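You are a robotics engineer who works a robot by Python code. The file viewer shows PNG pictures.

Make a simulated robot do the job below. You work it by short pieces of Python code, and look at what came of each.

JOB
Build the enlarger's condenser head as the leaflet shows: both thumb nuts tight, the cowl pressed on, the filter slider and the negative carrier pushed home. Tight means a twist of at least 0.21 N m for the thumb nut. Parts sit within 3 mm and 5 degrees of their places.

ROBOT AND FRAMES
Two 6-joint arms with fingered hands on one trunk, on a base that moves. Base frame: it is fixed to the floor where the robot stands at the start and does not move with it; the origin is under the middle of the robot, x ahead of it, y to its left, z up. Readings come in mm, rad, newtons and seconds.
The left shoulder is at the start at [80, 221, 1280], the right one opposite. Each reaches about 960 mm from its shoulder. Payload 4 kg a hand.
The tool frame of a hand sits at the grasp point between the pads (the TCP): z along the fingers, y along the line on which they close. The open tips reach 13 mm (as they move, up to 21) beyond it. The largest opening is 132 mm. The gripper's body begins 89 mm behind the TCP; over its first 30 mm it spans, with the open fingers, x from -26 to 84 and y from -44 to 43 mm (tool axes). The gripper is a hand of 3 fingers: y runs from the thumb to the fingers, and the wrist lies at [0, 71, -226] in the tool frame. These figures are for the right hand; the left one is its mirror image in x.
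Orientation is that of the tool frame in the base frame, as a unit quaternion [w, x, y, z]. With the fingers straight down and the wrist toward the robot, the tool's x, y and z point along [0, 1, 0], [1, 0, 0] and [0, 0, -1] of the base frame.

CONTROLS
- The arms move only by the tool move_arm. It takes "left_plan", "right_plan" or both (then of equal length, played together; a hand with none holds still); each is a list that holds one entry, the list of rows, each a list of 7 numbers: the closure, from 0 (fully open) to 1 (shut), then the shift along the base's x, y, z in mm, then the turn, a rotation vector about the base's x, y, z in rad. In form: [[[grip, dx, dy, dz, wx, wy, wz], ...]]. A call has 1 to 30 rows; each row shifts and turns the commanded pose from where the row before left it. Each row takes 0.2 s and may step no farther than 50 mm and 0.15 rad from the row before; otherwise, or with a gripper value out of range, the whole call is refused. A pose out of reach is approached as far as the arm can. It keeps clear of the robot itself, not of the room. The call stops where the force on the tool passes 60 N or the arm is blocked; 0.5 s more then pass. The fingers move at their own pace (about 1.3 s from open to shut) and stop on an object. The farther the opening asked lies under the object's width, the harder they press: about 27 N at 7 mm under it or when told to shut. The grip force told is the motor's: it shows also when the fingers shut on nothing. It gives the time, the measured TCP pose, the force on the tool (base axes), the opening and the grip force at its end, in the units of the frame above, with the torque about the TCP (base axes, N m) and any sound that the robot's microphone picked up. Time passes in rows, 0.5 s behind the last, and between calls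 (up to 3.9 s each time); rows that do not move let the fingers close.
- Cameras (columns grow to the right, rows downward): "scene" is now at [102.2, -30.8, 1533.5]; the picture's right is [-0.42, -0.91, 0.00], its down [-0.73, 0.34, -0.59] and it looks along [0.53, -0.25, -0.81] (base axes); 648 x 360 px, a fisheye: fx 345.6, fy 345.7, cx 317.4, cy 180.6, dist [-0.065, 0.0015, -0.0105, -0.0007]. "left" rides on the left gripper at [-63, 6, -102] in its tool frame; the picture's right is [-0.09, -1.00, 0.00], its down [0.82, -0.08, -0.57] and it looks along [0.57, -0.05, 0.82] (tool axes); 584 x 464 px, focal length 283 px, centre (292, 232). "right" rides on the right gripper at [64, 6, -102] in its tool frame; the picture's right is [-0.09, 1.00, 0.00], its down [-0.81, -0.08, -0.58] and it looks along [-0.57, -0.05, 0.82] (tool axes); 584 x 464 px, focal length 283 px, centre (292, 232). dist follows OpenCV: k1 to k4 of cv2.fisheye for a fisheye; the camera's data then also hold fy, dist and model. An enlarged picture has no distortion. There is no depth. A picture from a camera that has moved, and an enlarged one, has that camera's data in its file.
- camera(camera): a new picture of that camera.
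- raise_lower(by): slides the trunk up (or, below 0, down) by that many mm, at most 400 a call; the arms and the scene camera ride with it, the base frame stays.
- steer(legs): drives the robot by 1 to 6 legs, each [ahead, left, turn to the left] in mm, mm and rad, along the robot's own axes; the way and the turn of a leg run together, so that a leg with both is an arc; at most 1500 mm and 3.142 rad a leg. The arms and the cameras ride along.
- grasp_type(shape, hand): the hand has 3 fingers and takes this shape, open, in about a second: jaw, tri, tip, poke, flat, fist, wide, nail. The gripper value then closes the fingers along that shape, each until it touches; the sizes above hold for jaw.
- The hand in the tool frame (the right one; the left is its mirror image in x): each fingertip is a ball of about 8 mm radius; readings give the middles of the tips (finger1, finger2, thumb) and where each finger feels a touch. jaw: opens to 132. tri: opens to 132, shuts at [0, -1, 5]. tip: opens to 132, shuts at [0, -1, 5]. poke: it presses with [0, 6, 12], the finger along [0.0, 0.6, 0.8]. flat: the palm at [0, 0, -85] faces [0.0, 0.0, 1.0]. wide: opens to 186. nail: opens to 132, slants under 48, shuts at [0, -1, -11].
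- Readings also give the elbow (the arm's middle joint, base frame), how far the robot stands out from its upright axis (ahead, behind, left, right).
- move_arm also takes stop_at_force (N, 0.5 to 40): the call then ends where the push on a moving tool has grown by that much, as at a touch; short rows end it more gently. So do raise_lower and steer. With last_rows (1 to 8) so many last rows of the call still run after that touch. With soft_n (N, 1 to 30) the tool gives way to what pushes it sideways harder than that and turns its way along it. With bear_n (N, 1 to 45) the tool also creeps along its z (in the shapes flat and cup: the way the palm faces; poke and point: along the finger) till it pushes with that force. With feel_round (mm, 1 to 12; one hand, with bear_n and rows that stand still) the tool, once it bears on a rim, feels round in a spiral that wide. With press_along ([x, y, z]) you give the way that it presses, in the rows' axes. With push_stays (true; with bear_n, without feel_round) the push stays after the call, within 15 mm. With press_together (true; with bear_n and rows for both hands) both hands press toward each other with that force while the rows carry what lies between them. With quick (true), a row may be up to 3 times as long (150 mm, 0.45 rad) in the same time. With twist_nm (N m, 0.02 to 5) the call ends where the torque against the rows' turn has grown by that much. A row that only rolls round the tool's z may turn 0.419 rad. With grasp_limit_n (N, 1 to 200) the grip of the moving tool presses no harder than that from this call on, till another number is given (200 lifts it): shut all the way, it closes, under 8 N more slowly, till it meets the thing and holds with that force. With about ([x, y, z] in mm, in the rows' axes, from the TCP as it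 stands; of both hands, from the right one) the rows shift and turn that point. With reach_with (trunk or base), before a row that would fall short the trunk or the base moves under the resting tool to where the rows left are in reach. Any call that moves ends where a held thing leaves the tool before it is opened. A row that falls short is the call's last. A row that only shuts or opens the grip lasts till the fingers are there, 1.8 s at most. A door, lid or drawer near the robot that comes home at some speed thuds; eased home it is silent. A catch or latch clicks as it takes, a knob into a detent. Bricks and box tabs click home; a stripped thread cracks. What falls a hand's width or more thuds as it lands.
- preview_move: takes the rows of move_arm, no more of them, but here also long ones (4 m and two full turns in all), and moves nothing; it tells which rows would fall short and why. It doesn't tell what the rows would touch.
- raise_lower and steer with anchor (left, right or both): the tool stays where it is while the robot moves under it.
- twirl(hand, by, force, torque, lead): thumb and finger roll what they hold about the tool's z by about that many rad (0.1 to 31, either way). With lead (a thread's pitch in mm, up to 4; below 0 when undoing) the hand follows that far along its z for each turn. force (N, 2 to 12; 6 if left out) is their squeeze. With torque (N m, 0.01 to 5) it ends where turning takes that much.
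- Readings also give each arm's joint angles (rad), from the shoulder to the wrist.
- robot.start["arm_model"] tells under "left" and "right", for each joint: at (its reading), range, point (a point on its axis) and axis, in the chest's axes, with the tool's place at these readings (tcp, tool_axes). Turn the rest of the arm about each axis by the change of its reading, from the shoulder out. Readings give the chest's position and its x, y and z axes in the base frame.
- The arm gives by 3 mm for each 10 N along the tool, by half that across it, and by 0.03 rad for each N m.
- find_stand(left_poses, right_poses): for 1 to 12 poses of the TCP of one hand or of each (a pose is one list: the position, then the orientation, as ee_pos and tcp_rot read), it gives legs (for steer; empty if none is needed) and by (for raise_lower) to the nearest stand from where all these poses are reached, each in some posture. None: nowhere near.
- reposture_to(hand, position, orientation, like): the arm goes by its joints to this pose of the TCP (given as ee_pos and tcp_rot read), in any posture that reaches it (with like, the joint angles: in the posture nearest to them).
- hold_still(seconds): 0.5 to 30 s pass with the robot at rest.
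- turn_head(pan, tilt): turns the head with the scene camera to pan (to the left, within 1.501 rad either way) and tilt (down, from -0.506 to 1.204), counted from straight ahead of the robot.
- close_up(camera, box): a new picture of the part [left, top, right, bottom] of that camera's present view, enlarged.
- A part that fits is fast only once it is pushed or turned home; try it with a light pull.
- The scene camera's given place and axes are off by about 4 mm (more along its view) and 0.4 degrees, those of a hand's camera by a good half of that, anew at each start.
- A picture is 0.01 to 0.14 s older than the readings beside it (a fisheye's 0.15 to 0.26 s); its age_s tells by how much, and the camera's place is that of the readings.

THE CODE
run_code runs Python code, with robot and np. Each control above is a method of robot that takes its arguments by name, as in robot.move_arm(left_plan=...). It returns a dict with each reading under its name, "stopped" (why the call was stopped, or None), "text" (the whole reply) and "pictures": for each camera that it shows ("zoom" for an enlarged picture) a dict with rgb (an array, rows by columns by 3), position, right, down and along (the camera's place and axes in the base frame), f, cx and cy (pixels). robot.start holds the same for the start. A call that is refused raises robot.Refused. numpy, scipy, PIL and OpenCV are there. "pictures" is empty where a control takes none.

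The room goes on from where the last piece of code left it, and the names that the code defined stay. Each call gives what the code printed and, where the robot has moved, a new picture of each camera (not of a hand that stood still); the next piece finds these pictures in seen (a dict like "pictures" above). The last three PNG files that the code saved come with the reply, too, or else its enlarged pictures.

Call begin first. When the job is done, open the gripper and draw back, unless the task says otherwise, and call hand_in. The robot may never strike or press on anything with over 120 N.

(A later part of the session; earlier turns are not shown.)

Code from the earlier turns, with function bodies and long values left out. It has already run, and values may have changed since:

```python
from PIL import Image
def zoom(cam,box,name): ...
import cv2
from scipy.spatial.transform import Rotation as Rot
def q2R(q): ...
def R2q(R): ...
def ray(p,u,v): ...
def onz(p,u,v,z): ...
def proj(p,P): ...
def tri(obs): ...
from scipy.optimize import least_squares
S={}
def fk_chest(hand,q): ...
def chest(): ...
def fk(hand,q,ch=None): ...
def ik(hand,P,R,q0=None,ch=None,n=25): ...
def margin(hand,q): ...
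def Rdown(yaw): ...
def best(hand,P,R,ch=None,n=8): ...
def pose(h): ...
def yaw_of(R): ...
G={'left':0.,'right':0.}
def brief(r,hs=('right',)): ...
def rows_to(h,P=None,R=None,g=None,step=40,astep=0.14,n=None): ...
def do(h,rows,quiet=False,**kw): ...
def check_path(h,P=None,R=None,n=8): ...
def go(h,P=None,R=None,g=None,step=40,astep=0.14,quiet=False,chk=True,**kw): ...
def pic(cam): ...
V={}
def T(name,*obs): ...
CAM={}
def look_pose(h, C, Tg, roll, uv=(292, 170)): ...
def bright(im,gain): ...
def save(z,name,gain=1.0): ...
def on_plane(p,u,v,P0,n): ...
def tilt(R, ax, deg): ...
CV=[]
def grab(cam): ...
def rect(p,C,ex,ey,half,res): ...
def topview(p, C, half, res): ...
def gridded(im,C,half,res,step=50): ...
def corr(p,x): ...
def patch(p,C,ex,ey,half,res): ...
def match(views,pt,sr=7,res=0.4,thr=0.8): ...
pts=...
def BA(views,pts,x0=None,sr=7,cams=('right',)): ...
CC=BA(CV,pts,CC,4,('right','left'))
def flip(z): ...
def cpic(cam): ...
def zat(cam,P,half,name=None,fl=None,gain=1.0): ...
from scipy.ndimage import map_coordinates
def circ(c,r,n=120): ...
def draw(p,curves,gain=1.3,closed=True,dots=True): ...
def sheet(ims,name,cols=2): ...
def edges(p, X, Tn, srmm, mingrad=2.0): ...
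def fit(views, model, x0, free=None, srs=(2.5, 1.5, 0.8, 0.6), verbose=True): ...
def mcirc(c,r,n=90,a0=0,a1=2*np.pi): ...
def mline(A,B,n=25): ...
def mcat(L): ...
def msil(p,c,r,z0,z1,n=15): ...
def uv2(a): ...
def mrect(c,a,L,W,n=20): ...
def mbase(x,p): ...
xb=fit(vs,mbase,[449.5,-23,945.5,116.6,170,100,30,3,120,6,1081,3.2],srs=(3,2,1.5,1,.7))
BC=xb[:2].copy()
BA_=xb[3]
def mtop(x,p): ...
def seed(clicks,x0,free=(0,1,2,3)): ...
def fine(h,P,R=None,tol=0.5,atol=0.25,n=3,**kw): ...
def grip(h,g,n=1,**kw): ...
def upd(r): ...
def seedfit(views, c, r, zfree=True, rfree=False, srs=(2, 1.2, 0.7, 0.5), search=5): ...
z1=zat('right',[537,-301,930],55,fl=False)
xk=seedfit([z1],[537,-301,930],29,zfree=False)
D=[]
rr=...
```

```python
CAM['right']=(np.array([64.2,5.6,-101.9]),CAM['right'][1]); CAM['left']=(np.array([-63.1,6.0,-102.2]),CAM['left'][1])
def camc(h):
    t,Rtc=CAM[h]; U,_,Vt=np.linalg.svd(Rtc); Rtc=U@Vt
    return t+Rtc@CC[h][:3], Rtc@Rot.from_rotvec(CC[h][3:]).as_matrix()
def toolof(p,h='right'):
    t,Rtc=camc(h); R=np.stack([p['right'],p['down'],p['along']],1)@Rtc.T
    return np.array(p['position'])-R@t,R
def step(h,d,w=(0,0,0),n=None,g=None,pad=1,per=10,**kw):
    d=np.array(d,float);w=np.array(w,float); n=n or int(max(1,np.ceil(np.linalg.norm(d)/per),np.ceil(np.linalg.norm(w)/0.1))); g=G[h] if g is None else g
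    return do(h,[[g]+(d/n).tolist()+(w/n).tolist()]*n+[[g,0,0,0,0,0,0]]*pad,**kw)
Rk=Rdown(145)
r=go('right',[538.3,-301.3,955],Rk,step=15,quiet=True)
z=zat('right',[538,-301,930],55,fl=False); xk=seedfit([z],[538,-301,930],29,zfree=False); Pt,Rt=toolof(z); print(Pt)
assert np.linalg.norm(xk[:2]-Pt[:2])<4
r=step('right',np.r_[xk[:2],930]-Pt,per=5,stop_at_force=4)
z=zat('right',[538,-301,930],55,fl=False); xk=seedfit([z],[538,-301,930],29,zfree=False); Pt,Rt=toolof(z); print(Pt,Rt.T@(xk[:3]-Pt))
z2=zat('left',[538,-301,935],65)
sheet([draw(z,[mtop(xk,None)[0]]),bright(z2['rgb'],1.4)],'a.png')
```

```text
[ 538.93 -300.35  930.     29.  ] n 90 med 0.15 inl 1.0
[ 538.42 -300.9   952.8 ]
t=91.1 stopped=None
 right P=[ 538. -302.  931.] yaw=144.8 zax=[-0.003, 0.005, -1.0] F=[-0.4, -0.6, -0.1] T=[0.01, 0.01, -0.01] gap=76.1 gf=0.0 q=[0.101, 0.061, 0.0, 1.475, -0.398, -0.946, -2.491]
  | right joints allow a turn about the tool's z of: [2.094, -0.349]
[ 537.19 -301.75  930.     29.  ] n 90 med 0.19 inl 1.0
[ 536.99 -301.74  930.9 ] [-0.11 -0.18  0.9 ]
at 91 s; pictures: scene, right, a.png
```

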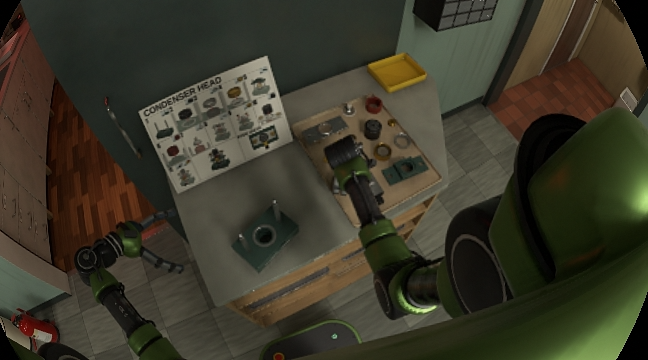

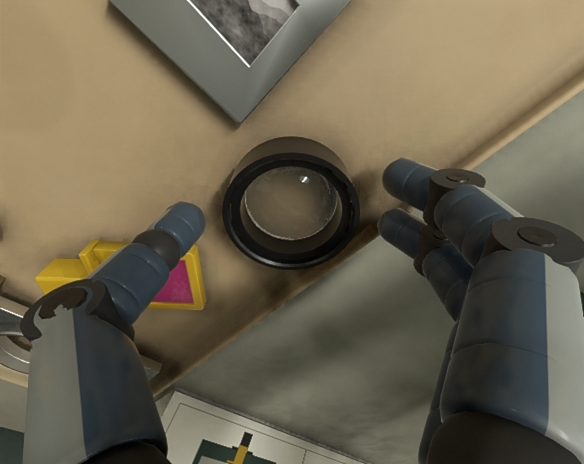

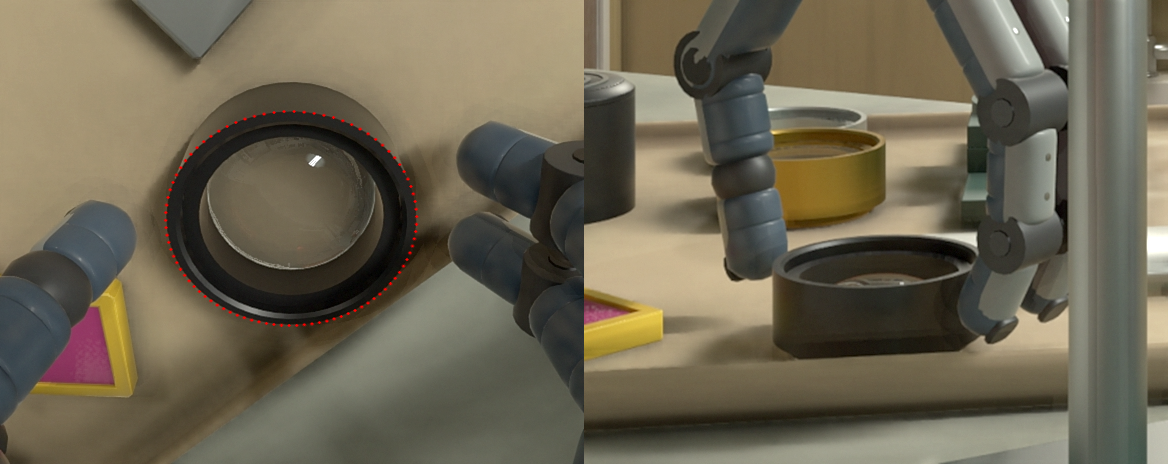

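```python
step('right',[0,0,-1.5],quiet=True,stop_at_force=4)
r=grip('right',0.8,2,grasp_limit_n=20)
r=step('right',[0,0,40],per=8)
z=zat('right',pose('right')[0],50,fl=False); z2=zat('left',pose('right')[0],60)
Pt,Rt=toolof(z)
def mheld(x,p):
    # circle in the tool frame: centre x[:3], radius x[3], tilt x[4:6]
    Pt,Rt=p['tool']; X,Tn=mcirc([0,0,0],x[3]); Q=Rot.from_rotvec([x[4],x[5],0]).as_matrix()
    return Pt+(X@Q.T+x[:3])@Rt.T, Tn@Q.T@Rt.T
z['tool']=(Pt,Rt); z2['tool']=(Pt,Rt)
xh=fit([z],mheld,[0,0,-0.5,29,0,0],free=[0,1,2],srs=(1.5,1,.6))
sheet([draw(z,[mheld(xh,z)[0]]),draw(z2,[mheld(xh,z2)[0]])],'a.png')
```

```text
grip 0.8 gap 49.8 gf 19.9 tips [[12.3, 32.9, 4.7], [-12.1, 34.0, 5.4], [-0.3, -33.2, 3.3]] F [0.6, -0.6, -0.1] P [537.0, -302.1, 929.7] ['right_touch: [[10.2, 28.0, 4.8], [-8.4, 30.0, 4.6], [0.1, -27.2, 3.7]]'] None
t=95.5 stopped=None
 right P=[ 538.9 -299.6  968.9] yaw=144.8 zax=[-0.003, 0.001, -1.0] F=[-0.4, 0.4, -1.9] T=[0.02, 0.03, 0.0] gap=49.8 gf=20.2 q=[0.099, 0.051, 0.0, 1.6, -0.372, -1.051, -2.539]
  | right_touch: [[10.1, 27.6, 5.1], [-8.8, 29.9, 4.5], [0.7, -27.2, 3.4]]
  | right joints allow a turn about the tool's z of: [1.745, -0.349]
[-1.2   1.62 -0.6  29.    0.    0.  ] n 84 med 0.15 inl 0.85
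at 95 s; pictures: scene, right, a.png
```

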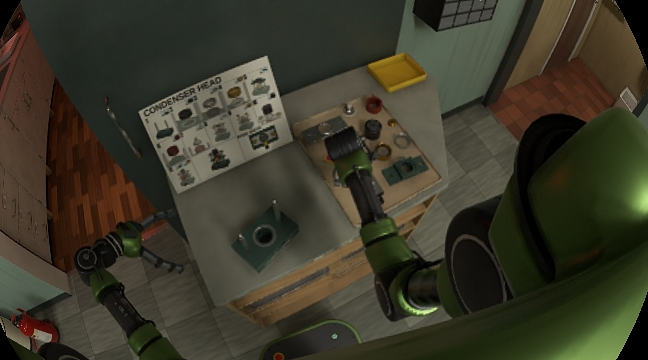

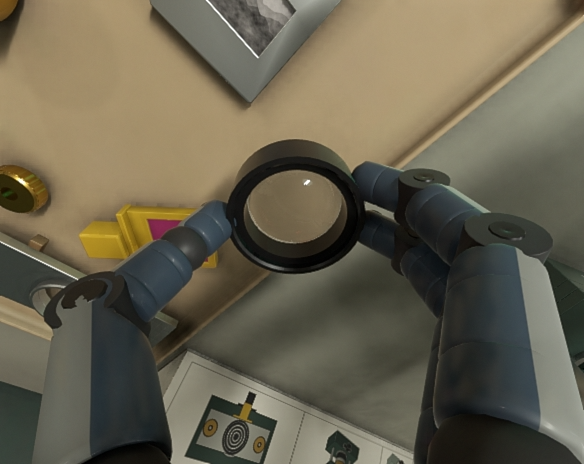

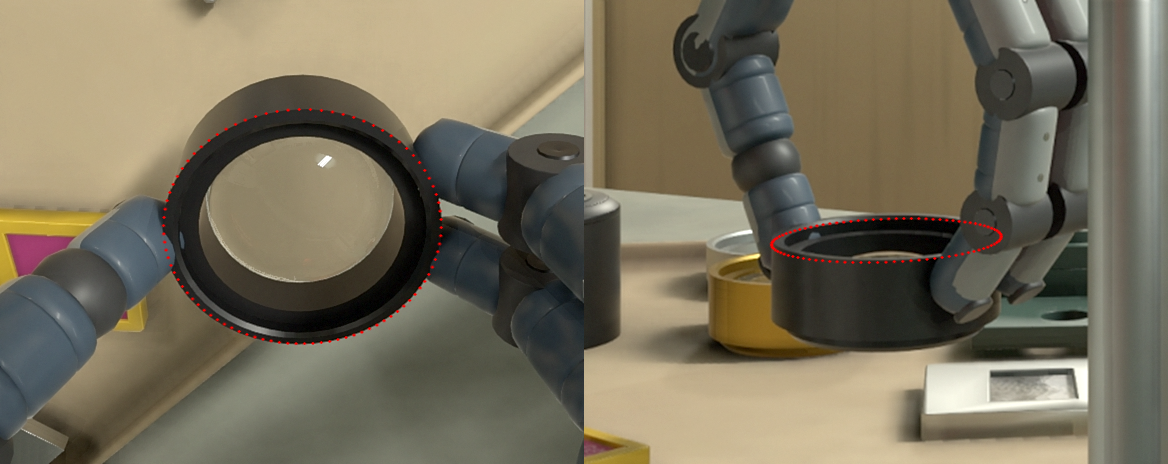

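```python
RP=Rdown(167)
r=go('right',[530,-290,1130],Rdown(140),step=25,quiet=True)
print(check_path('right',np.r_[BC,1130],RP))
r=go('right',np.r_[BC,1130],RP,step=25)
upd(robot.hold_still(seconds=0.5))
z=zat('right',np.r_[BC,1000],110,fl=False); z2=zat('left',np.r_[BC,1090],130)
sheet([draw(z,[mbase(xb,z)[0]]),bright(z2['rgb'],1.3)],'a.png')
```

```text
(True, np.float64(0.3968033313721855), array([-0.61,  0.05,  0.  ,  2.07, -0.5 , -1.61, -2.45]))
t=100.4 stopped=None
 right P=[ 449.4  -23.3 1129.4] yaw=166.9 zax=[-0.005, -0.004, -1.0] F=[-0.5, 1.1, -0.8] T=[0.02, -0.02, -0.01] gap=49.8 gf=20.3 q=[-0.621, 0.052, 0.0, 2.079, -0.506, -1.623, -2.452]
  | right_touch: [[10.2, 26.7, 4.8], [-7.9, 28.8, 5.3], [-0.2, -27.4, 4.6]]
  | right joints allow a turn about the tool's z of: [0.698, -0.524]
at 101 s; pictures: scene, right, a.png
```

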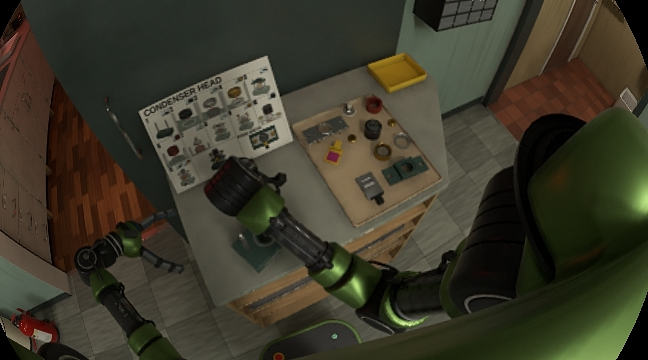

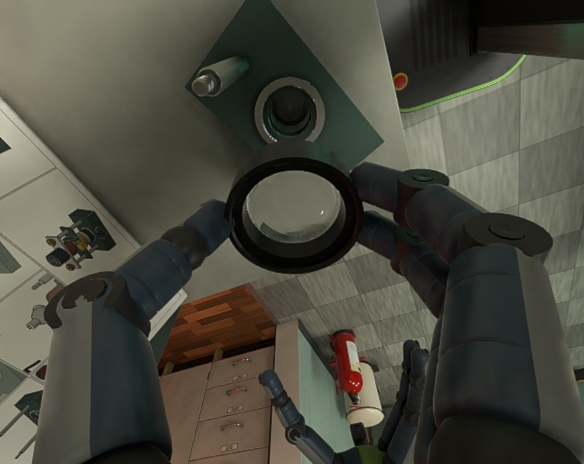

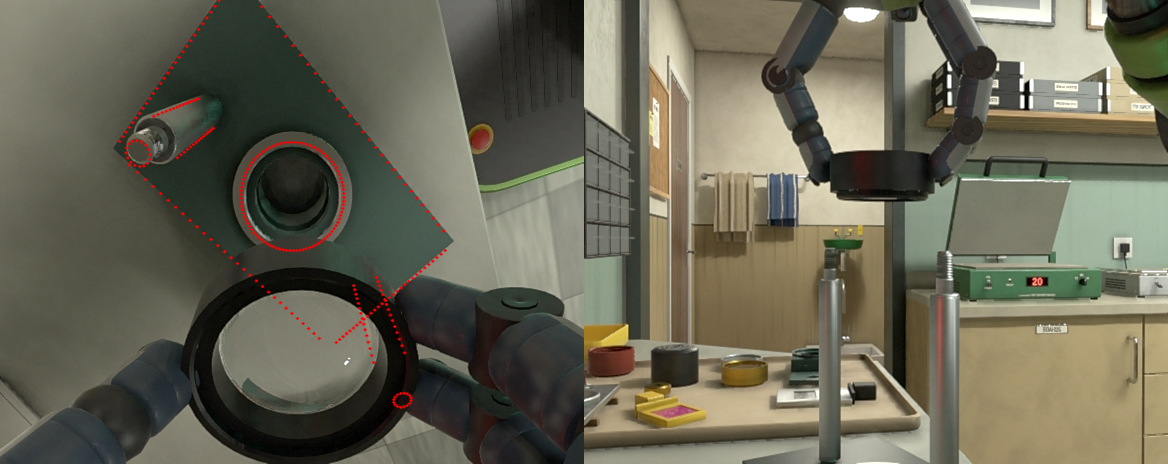

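```python
Pt,Rt=toolof(z); off=Rt@np.r_[xh[:2],0]
r=go('right',np.r_[BC,1060]-off,RP,step=10,quiet=True,stop_at_force=4)
r=go('right',np.r_[BC,1010]-off,RP,step=10,stop_at_force=4)
z=zat('right',np.r_[BC,975],75,fl=False); z2=zat('left',np.r_[BC,1040],110)
sheet([draw(z,[circ(np.r_[BC,949],33),circ(np.r_[BC,949],27)]),bright(z2['rgb'],1.3)],'a.png')
```

```text
t=106.8 stopped=None
 right P=[ 450.1  -23.7 1008.4] yaw=166.9 zax=[0.001, -0.002, -1.0] F=[0.4, -0.1, -1.0] T=[-0.01, -0.02, -0.04] gap=49.8 gf=20.0 q=[-0.618, -0.035, 0.0, 1.808, -0.525, -1.302, -2.278]
  | right_touch: [[9.8, 27.6, 5.8], [-8.5, 29.2, 4.9], [0.3, -27.0, 4.1]]
  | right joints allow a turn about the tool's z of: [1.047, -0.524]
at 107 s; pictures: scene, right, a.png
```

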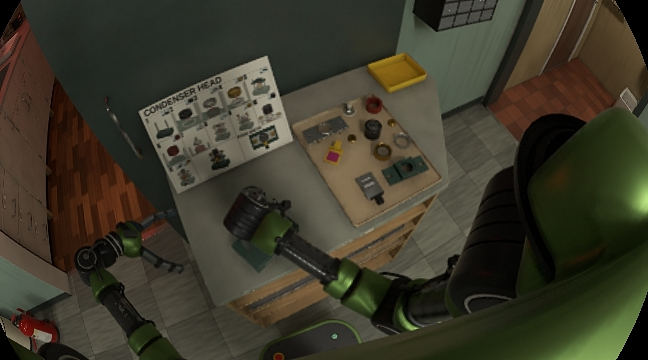

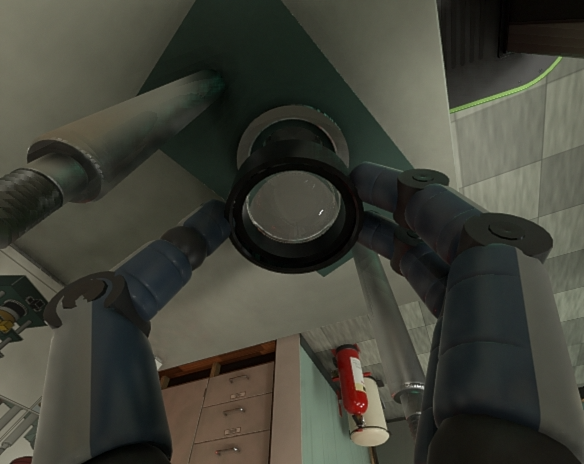

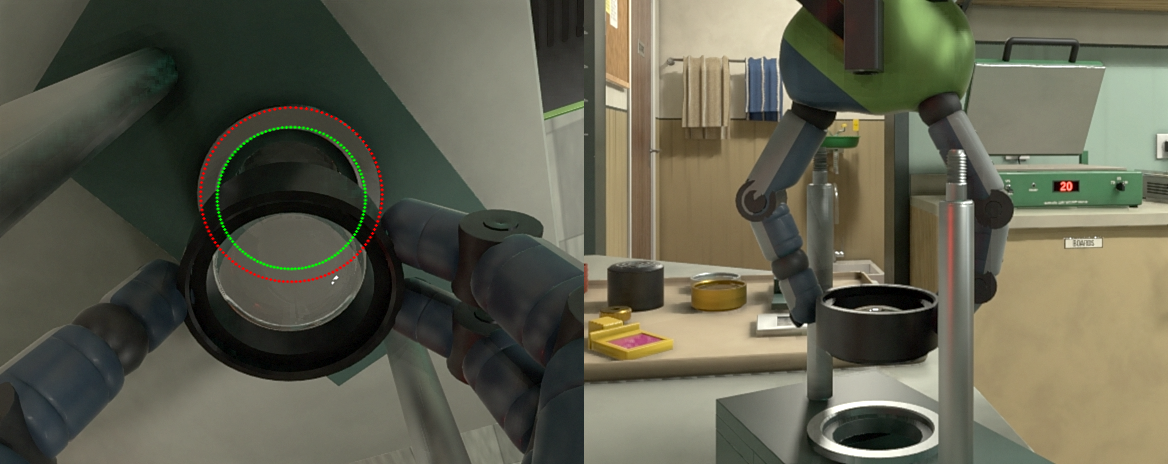

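```python
def mseat(x,p): return mcat([mcirc(x[:3],x[3]),mcirc(x[:3],x[4])])
xs=fit([V['C1'],V['D1'],V['E2']],mseat,[449.3,-23.4,949,33.5,27],srs=(1.5,1,.6))
r=step('right',[0,0,-29],per=6,stop_at_force=3)
z=zat('right',np.r_[BC,970],60,fl=False); z2=zat('left',np.r_[BC,965],45)
z['tool']=toolof(z)
xh=fit([z],mheld,xh,free=[0,1,2],srs=(1.5,1,.6))
xb1=fit([z],lambda x,p: mrect(x[:3],x[3],170,100,40),np.r_[BC,946.3,BA_],free=[0,1],srs=(2,1,.6))
Pt,Rt=z['tool']; cen=Pt+Rt@xh[:3]; print('held',cen,'base',xb1[:2],'diff',xb1[:2]-cen[:2])
sheet([draw(z,[mrect(xb1[:3],BA_,170,100)[0],mheld(xh,z)[0]]),draw(z2,[mseat(xs,z2)[0],circ(cen,29),circ(cen-[0,0,20],29)])],'a.png')
```

```text
[449.76 -23.42 951.05  33.24  25.78] n 510 med 0.2 inl 0.69
t=108.4 stopped=None
 right P=[451.3 -23.7 980.7] yaw=166.9 zax=[0.001, -0.002, -1.0] F=[0.1, 0.4, -0.5] T=[0.0, 0.01, 0.0] gap=49.8 gf=19.9 q=[-0.618, -0.04, 0.0, 1.731, -0.539, -1.232, -2.232]
  | right_touch: [[9.8, 27.0, 4.8], [-8.5, 29.4, 4.7], [0.2, -27.7, 4.1]]
  | right joints allow a turn about the tool's z of: [1.222, -0.524]
[-1.18  0.93 -0.81 29.    0.    0.  ] n 80 med 0.08 inl 0.96
[449.63 -23.74 946.3  116.32] n 59 med 0.04 inl 0.93
held [449.09 -22.39 982.73] base [449.63 -23.74] diff [ 0.54 -1.36]
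at 108 s; pictures: scene, right, a.png
```

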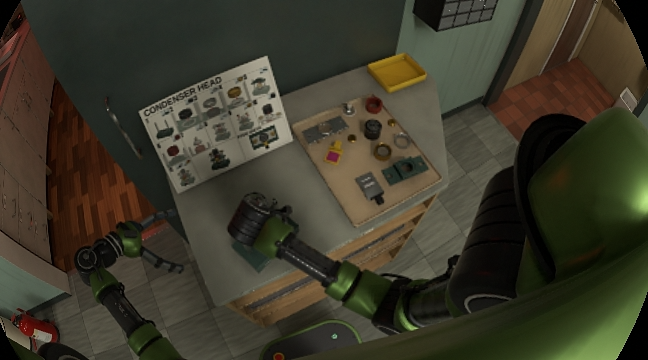

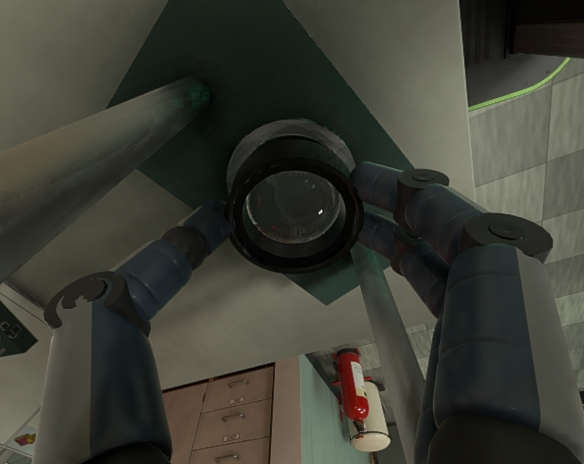

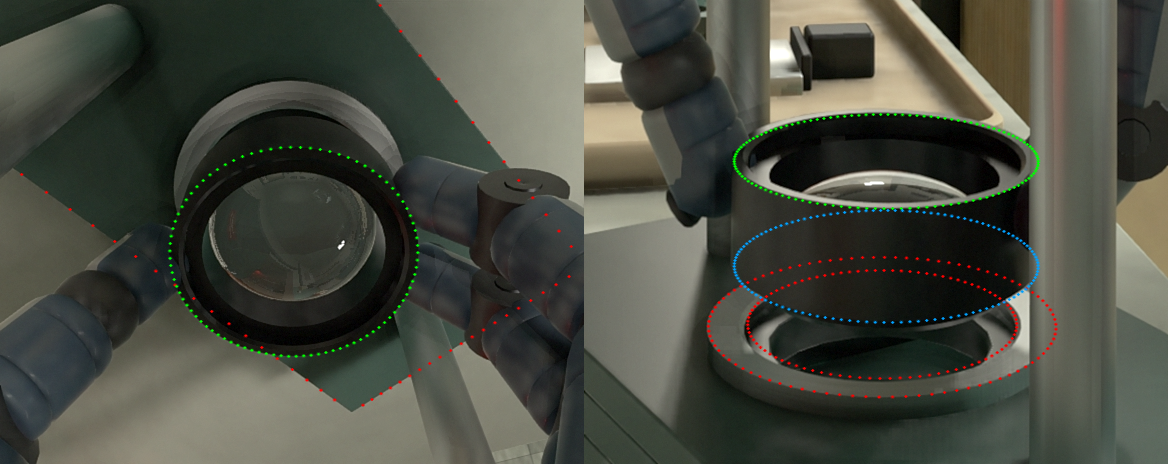

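```python
r=step('right',[0.6,-1.3,-4],per=2,stop_at_force=3)
r=step('right',[0,0,-11],per=1.5,stop_at_force=4)
z2=zat('left',np.r_[BC,965],45); z=zat('right',np.r_[BC,970],60,fl=False)
sheet([bright(z['rgb'],1.5),draw(z2,[mseat(xs,z2)[0]])],'a.png')
```

```text
t=109.4 stopped=None
 right P=[453.  -25.6 976.7] yaw=166.9 zax=[0.003, -0.0, -1.0] F=[-0.2, -0.9, -1.6] T=[-0.01, 0.01, -0.04] gap=49.8 gf=20.4 q=[-0.613, -0.04, 0.0, 1.719, -0.538, -1.218, -2.231]
  | right_touch: [[9.9, 26.9, 4.9], [-9.1, 29.3, 4.5], [-0.2, -26.7, 4.1]]
  | right joints allow a turn about the tool's z of: [1.222, -0.524]
t=111.8 stopped=stopped in row 9 (right hand): the force on the tool changed by as much as was asked; the commanded pose now lies on the row's line, as far along as the tool got
 right P=[450.6 -25.4 968. ] yaw=166.9 zax=[-0.001, 0.002, -1.0] F=[-2.5, -0.4, -0.6] T=[0.01, 0.07, 0.02] gap=49.9 gf=19.9 q=[-0.611, -0.038, 0.0, 1.695, -0.539, -1.199, -2.22]
  | right_touch: [[9.7, 26.6, 5.4], [-8.9, 28.8, 5.0], [0.0, -26.9, 3.5]]
  | right joints allow a turn about the tool's z of: [1.396, -0.524]
  | stopped in row 9 (right hand): the force on the tool changed by as much as was asked; the commanded pose now lies on the row's line, as far along as the tool got
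at 112 s; pictures: scene, right, a.png
```

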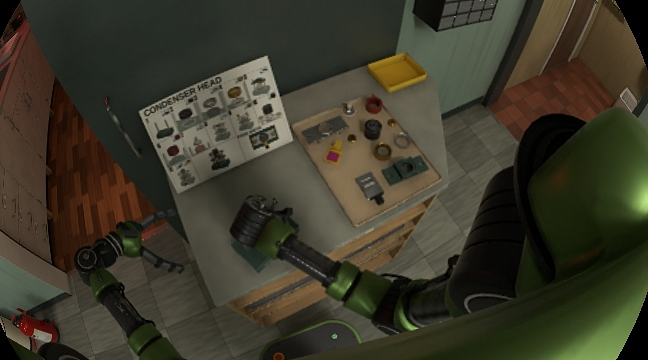

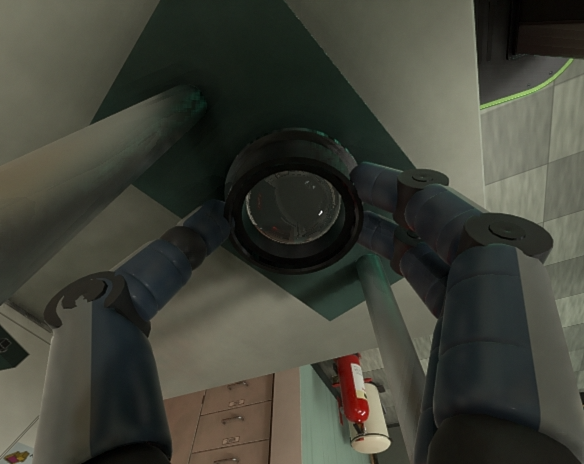

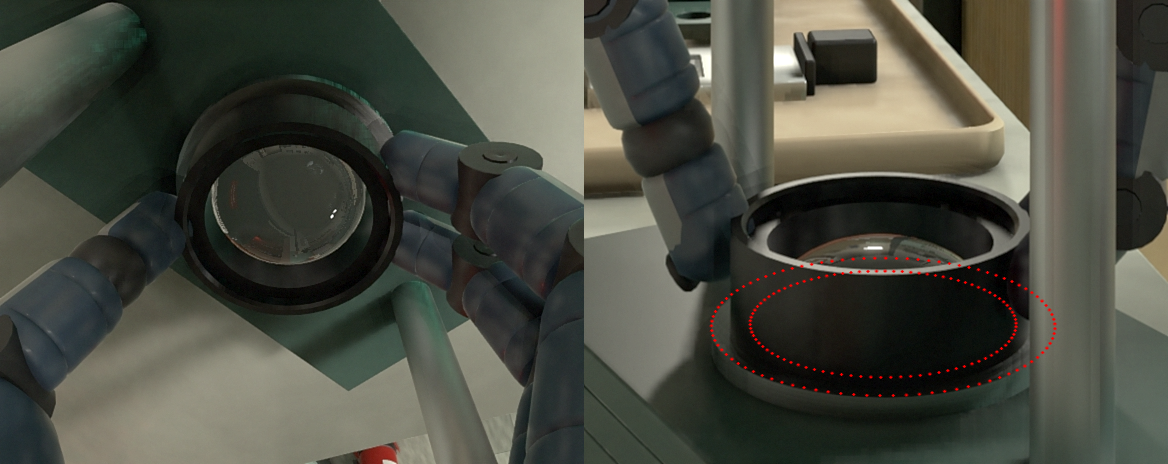

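```python
r=do('right',[[0.8,0,0,0,0,0,0]]*6,bear_n=5,soft_n=1.5)
r=grip('right',0.5,2)
r=step('right',[0,0,50],per=10,stop_at_force=4)
z2=zat('left',np.r_[BC,965],45); z=zat('right',np.r_[BC,970],50,fl=False)
x1=fit([z,z2],mtop,np.r_[BC,970,29],free=[0,1,2],srs=(1.5,1,.6))
sheet([draw(z,[mtop(x1,z)[0]],1.6),draw(z2,[mtop(x1,z)[0]],1.6)],'a.png')
```

```text
t=113.1 stopped=None
 right P=[451.1 -25.4 967.6] yaw=166.9 zax=[-0.001, 0.002, -1.0] F=[-0.2, -0.9, 3.3] T=[0.01, 0.13, 0.03] gap=50.0 gf=19.6 q=[-0.611, -0.038, 0.0, 1.693, -0.539, -1.197, -2.22]
  | right_touch: [[10.0, 27.7, 5.1], [-9.6, 29.2, 4.5], [0.3, -27.4, 3.3]]
  | right joints allow a turn about the tool's z of: [1.396, -0.524]
 grip 0.5 gap 65.5 gf 0.1 tips [[12.1, 39.4, 4.7], [-11.3, 40.7, 4.5], [-0.6, -41.8, 3.7]] F [-1.0, -0.1, -0.3] P [451.6, -25.8, 968.6] [] None
t=117.4 stopped=None
 right P=[ 450.9  -25.9 1015.8] yaw=166.9 zax=[0.002, 0.001, -1.0] F=[-1.1, -0.2, 0.3] T=[0.01, 0.02, 0.0] gap=65.5 gf=0.1 q=[-0.613, -0.037, 0.0, 1.827, -0.52, -1.314, -2.29]
  | right joints allow a turn about the tool's z of: [1.047, -0.524]
[449.19 -23.4  969.82  29.  ] n 157 med 0.07 inl 0.85
at 117 s; pictures: scene, right, a.png
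```

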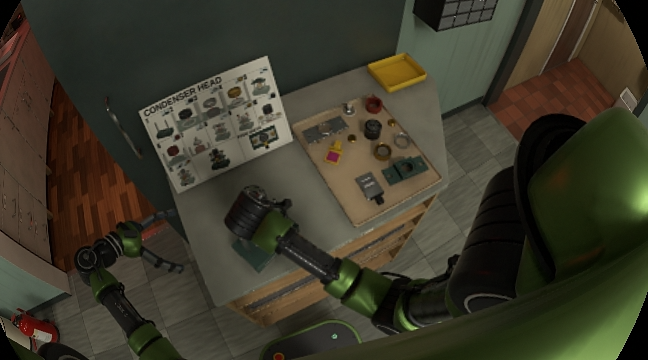

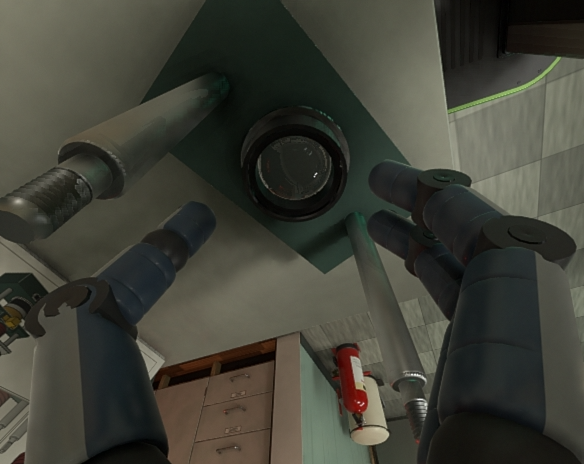

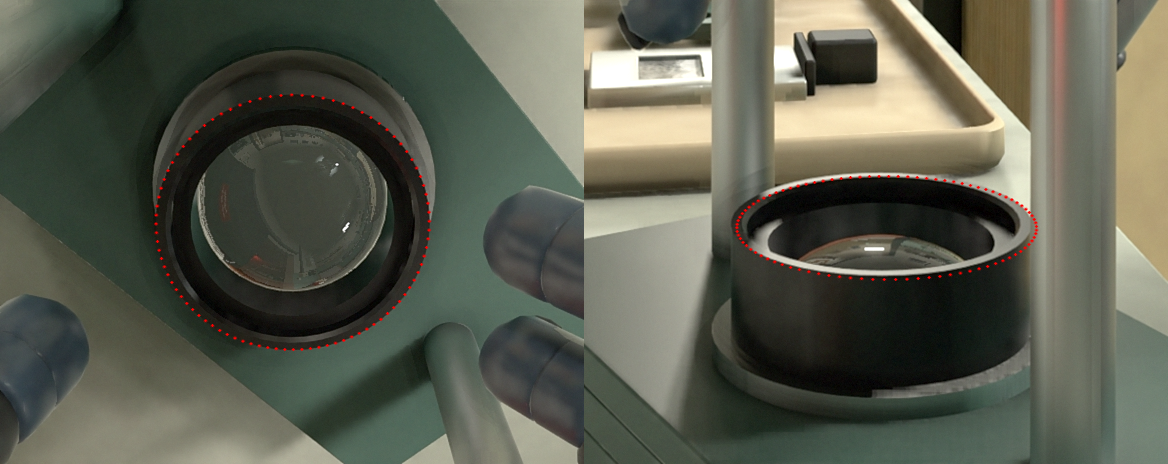

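```python
r=go('right',np.r_[BC,1130],RP,step=15,quiet=True,stop_at_force=5)
r=go('right',[540,-380,1150],Rdown(130),step=30,quiet=True)
P=[560,-450,1120];R=Rdown(195)
s=best('right',P,R);print(s)
q=[q for q in s if q[5]<0][0]
r=upd(robot.reposture_to(hand='right',position=P,orientation=R2q(R),like=q.tolist())); brief(r)
r=go('right',[595,-553,1000],Rdown(185),step=25,g=0.42)
V['G1']=zat('right',[595,-553,920],60,'a.png',fl=False,gain=1.3)
```

```text
[array([ 0.54,  0.32,  0.  ,  1.69,  0.48, -1.49,  2.43]), array([ 0.54,  0.32,  0.  ,  1.69, -2.66,  1.49, -0.71])]
t=131.8 stopped=None
 right P=[ 560.2 -450.2 1119.9] yaw=-165.0 zax=[-0.002, 0.001, -1.0] F=[0.1, -0.3, -0.5] T=[-0.02, -0.02, 0.0] gap=65.5 gf=0.0 q=[0.545, 0.318, 0.0, 1.695, 0.485, -1.494, 2.428]
t=134.0 stopped=None
 right P=[ 594.9 -554.3 1001.1] yaw=-175.1 zax=[-0.003, -0.0, -1.0] F=[-0.1, 0.2, -0.1] T=[0.0, -0.02, 0.0] gap=74.4 gf=0.0 q=[0.653, 0.506, 0.0, 1.054, 0.515, -1.065, 2.264]
  | right joints allow a turn about the tool's z of: [0.524, -1.047]
at 134 s; pictures: scene, right, a.png
```

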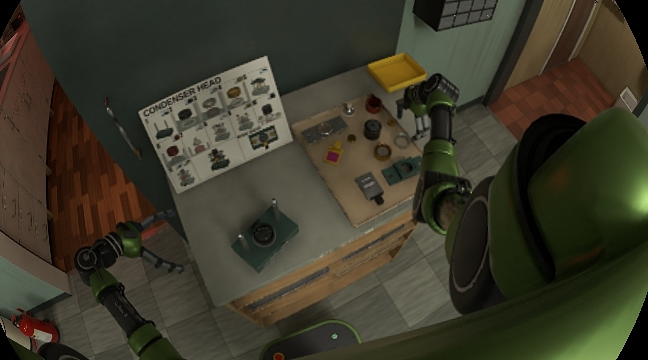

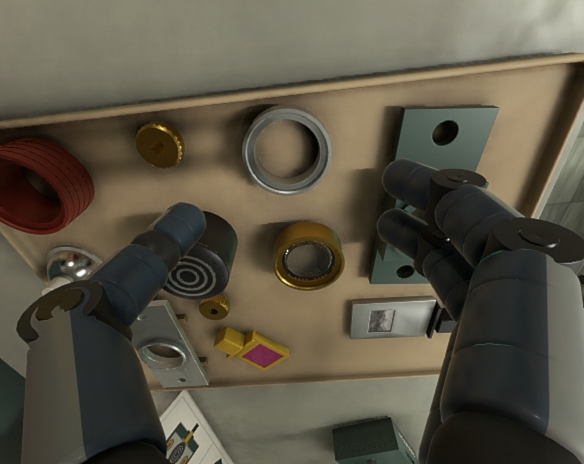

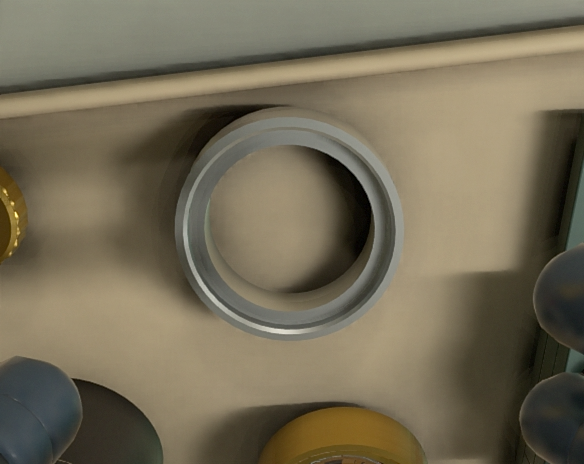

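```python
grab('right')
r=go('right',[560,-430,1030],Rdown(235),step=25,quiet=True); grab('right')
V['G2']=zat('right',[590,-510,920],100,fl=False)
r=go('right',[595,-553,1000],Rdown(185),step=25,quiet=True)
CC_old={k:v.copy() for k,v in CC.items()}
cc=BA(CV,pts,{k:CC[k] for k in('right','left')},4,('right','left'))
x=seed({'G1':[(175,228),(404,228),(290,117),(290,341)],'A3':[(15,85),(131,90),(72,36),(78,139)]},[595,-553,922,29])
xg=fit([V['G1'],V['A3'],V['G2']],mtop,x,srs=(1,.7,.5))
x=seed({'A3':[(194,103),(308,108),(250,52),(252,157)],'B2':[(206,20),(400,100),(325,176)]},[580,-465,928,29],free=(0,1,2))
xr=fit([V['A3'],V['B2'],V['G2']],mtop,x,srs=(1,.7,.5))
sheet([draw(V[k],[mtop(xg,0)[0],mtop(xr,0)[0],circ([xg[0],xg[1],910],29),circ([xr[0],xr[1],910],29)]) for k in('G1','G2','A3','B2')],'a.png')
```

```text
195 obs 41 pts; median px 0.062478470043470916 per view [16, 13, 11, 9, 4, 5, 10, 15, 20, 16, 13, 14, 16, 0, 16, 9, 8]
right [ 0.33 -0.71  0.72] [ 0.07 -0.15  0.21] sd [0.36 0.59 0.71] [0.09 0.07 0.07]
left [1.01 2.71 1.23] [-0.24  0.22 -0.06] sd [1.79 2.34 1.63] [0.26 0.19 0.23]
view perturb rms [0.17 0.16 0.29 0.06 0.05 0.07]
seed [ 595.75 -553.31  923.79   28.18] 1.4811771955141673
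[ 595.67 -553.    922.36   28.94] n 168 med 0.06 inl 0.91
seed [ 581.6  -466.56  926.92   29.  ] 1.77456054131531
[ 580.81 -465.69  927.94   28.61] n 231 med 0.39 inl 0.48
at 139 s; pictures: scene, a.png
```

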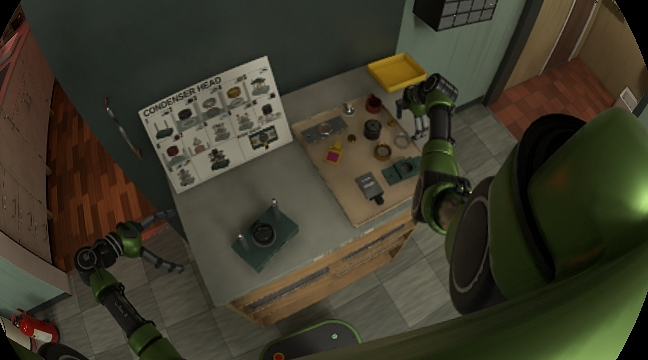

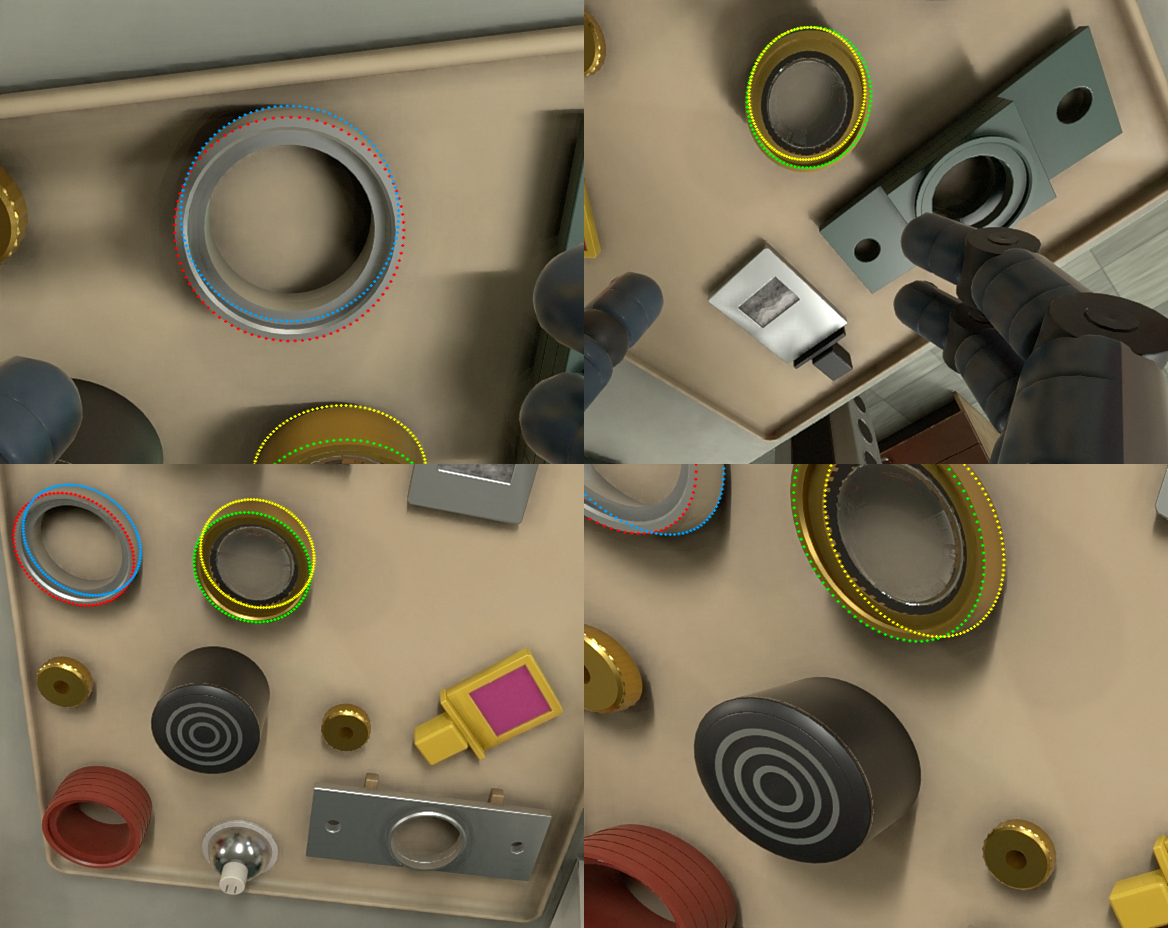

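```python
def approach_round(c,ztop,r,yaw,ztcp,g,zhover=None,search=5):
    R=Rdown(yaw); zh=zhover or ztop+25
    go('right',[c[0],c[1],zh],R,step=15,g=g,quiet=True,stop_at_force=5); upd(robot.hold_still(seconds=0.5))
    z=zat('right',[c[0],c[1],ztop],55,fl=False); x=seedfit([z],[c[0],c[1],ztop],r,zfree=False,search=search); Pt,Rt=toolof(z)
    err=x[:2]-Pt[:2]; print('hover err',err)
    return z,x,Pt
def descend_round(x,Pt,ztcp,ztop,r):
    d=np.r_[x[:2],ztcp]-Pt
    rr=step('right',[d[0],d[1],d[2]*0.3],per=5,stop_at_force=4,quiet=True,pad=0)
    if not rr.get('stopped'): rr=step('right',[0,0,d[2]*0.7],per=4,stop_at_force=4)
    z=zat('right',[x[0],x[1],ztop],55,fl=False); x=seedfit([z],[x[0],x[1],ztop],r,zfree=False,search=3); Pt,Rt=toolof(z); print('in tool',Rt.T@(x[:3]-Pt))
    return z,x
z,x,Pt=approach_round(xg,922.3,29,188,922.3,0.5)
Image.fromarray(draw(z,[mtop(x,0)[0]])).save('a.png')
```

```text
[ 596.1  -552.48  922.3    29.  ] n 88 med 0.09 inl 0.99
hover err [0.81 0.85]
at 143 s; pictures: scene, right, a.png
```

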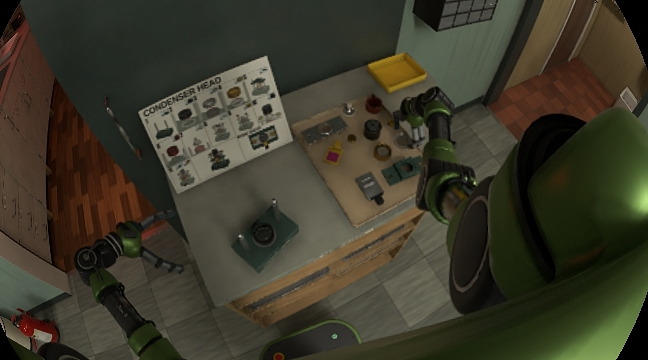

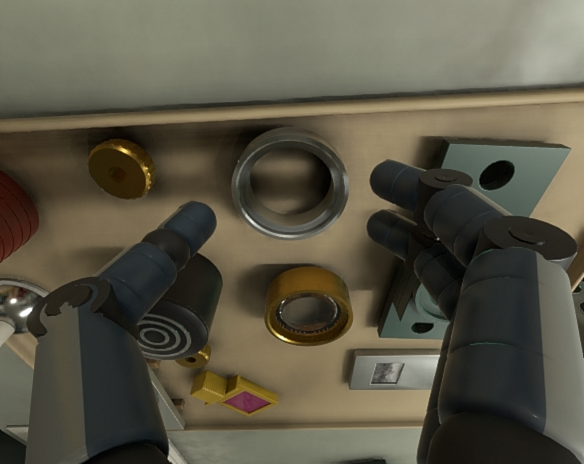

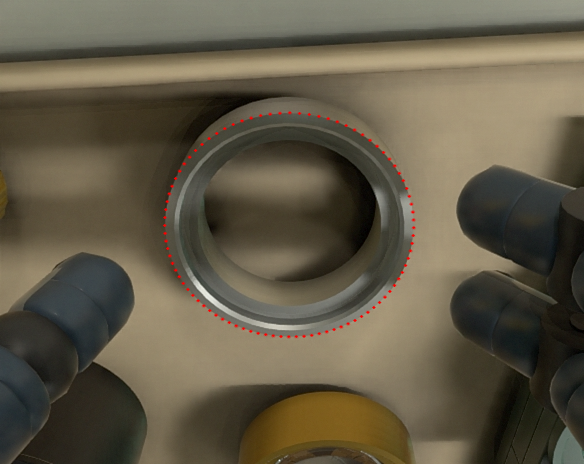

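```python
z,x=descend_round(x,Pt,922.0,922.3,29)
if not S.get('stopped'):
    r=grip('right',0.8,2)
    r=step('right',[0,0,45],per=8)
    z=zat('right',pose('right')[0],50,fl=False); z['tool']=toolof(z)
    xh=fit([z],mheld,[-0.5,0.8,-0.5,29,0,0],free=[0,1,2],srs=(1.5,1,.6))
    Image.fromarray(draw(z,[mheld(xh,z)[0]])).save('a.png')
```

```text
t=145.4 stopped=None
 right P=[ 597.6 -551.3  921.8] yaw=-172.0 zax=[0.004, 0.005, -1.0] F=[0.2, 0.1, -0.4] T=[0.0, 0.01, -0.01] gap=65.5 gf=0.0 q=[0.656, 0.616, 0.0, 0.625, 0.679, -0.833, 1.984]
  | right joints allow a turn about the tool's z of: [0.524, -0.175]
[ 596.09 -552.28  922.3    29.  ] n 84 med 0.12 inl 0.96
in tool [ 0.82 -0.22  1.26]
 grip 0.8 gap 50.4 gf 19.7 tips [[11.6, 34.4, 5.3], [-11.1, 32.8, 5.1], [-0.1, -32.9, 2.9]] F [-0.8, 0.2, 0.1] P [597.6, -551.4, 921.8] ['right_touch: [[8.7, 29.4, 5.8], [-9.8, 26.9, 5.1], [1.5, -27.3, 2.8]]'] None
t=148.3 stopped=None
 right P=[ 597.5 -551.5  965.9] yaw=-172.0 zax=[0.005, 0.003, -1.0] F=[-0.5, 0.1, 0.2] T=[0.05, -0.02, 0.0] gap=50.4 gf=20.0 q=[0.656, 0.538, 0.0, 0.901, 0.59, -0.99, 2.129]
  | right_touch: [[9.0, 28.9, 5.3], [-10.1, 28.6, 4.9], [1.3, -27.0, 3.1]]
  | right joints allow a turn about the tool's z of: [0.524, -0.698]
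[-3.52  0.82  4.89 29.    0.    0.  ] n 78 med 0.16 inl 0.79
at 148 s; pictures: scene, right, a.png
```

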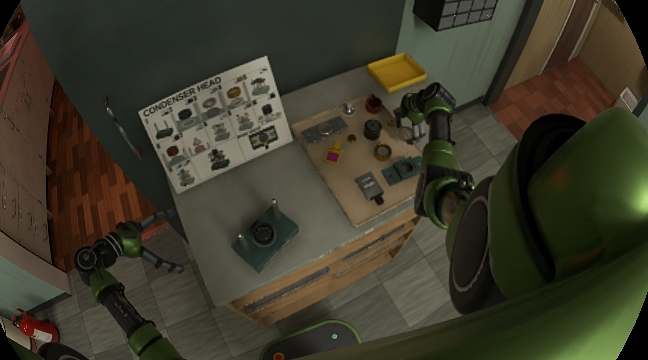

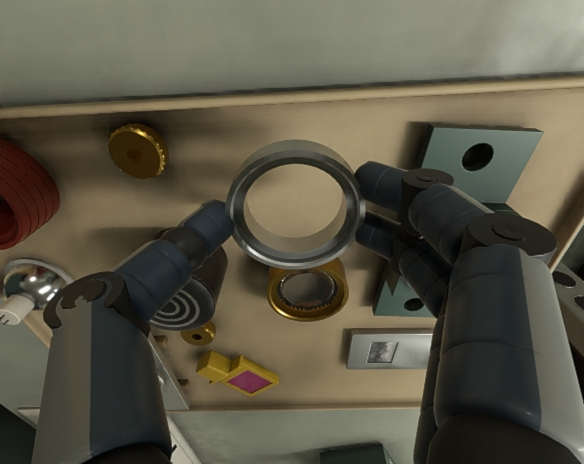

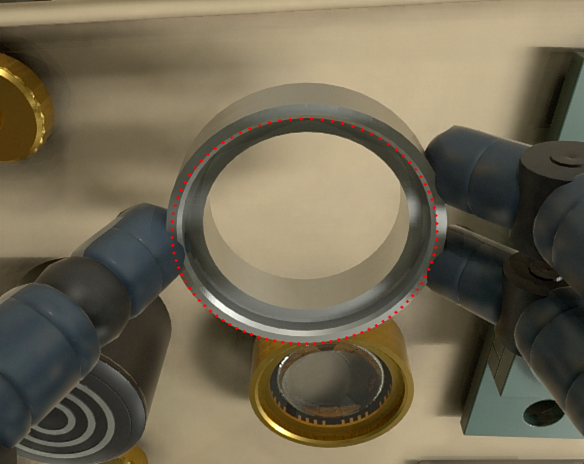

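```python
def seedheld(z,clicks,x0,free=(0,1,2)):
    x0=np.array(x0,float); free=list(free); Pt,Rt=z['tool']
    def res(y):
        x=x0.copy();x[free]=y
        return np.array([np.linalg.norm((Rt.T@(on_plane(z,u,v,Pt+Rt[:,2]*x[2],Rt[:,2])-Pt))[:2]-x[:2])-x[3] for u,v in clicks])
    s=least_squares(res,x0[free]); x=x0.copy();x[free]=s.x; print('seed',x,np.abs(s.fun).max()); return x
xh=seedheld(z,[(169,225),(446,218),(305,104),(305,345)],[0,0,0,29,0,0])
xh=fit([z],mheld,xh,free=[0,1,2],srs=(.6,.4)); im1=draw(z,[mheld(xh,z)[0]])
r=go('right',[570,-450,1120],Rdown(215),step=25,quiet=True)
RP=Rdown(254)
r=go('right',[520,-200,1140],Rdown(240),step=25,quiet=True)
r=go('right',np.r_[BC,1125],RP,step=25)
r=go('right',np.r_[BC,1040],RP,step=10,stop_at_force=4)
V['H2']=zat('left',np.r_[BC,1080],110)
sheet([im1,bright(V['H2']['rgb'],1.3)],'a.png')
```

```text
seed [ 0.6   1.83  0.12 29.    0.    0.  ] 0.29978264397412957
[ 0.96  1.66  0.15 29.    0.    0.  ] n 78 med 0.07 inl 0.97
t=155.8 stopped=None
 right P=[ 449.5  -23.4 1123.6] yaw=-106.3 zax=[-0.006, -0.001, -1.0] F=[-1.1, -0.3, -0.3] T=[0.01, -0.01, 0.02] gap=50.3 gf=20.0 q=[-0.353, 0.054, 0.0, 2.054, 0.545, -1.639, 2.379]
  | right_touch: [[9.1, 28.6, 5.1], [-9.6, 28.0, 5.0], [1.2, -27.4, 3.2]]
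  | right joints allow a turn about the tool's z of: [0.524, -0.698]
t=159.6 stopped=None
 right P=[ 450.8  -24.8 1038.1] yaw=-106.1 zax=[0.003, -0.005, -1.0] F=[0.0, -0.4, -0.7] T=[0.01, -0.04, -0.01] gap=50.3 gf=19.8 q=[-0.353, -0.016, 0.0, 1.874, 0.546, -1.422, 2.244]
  | right_touch: [[9.0, 28.9, 4.7], [-10.1, 27.7, 4.4], [0.6, -27.0, 3.7]]
  | right joints allow a turn about the tool's z of: [0.698, -0.873]
at 160 s; pictures: scene, right, a.png
```

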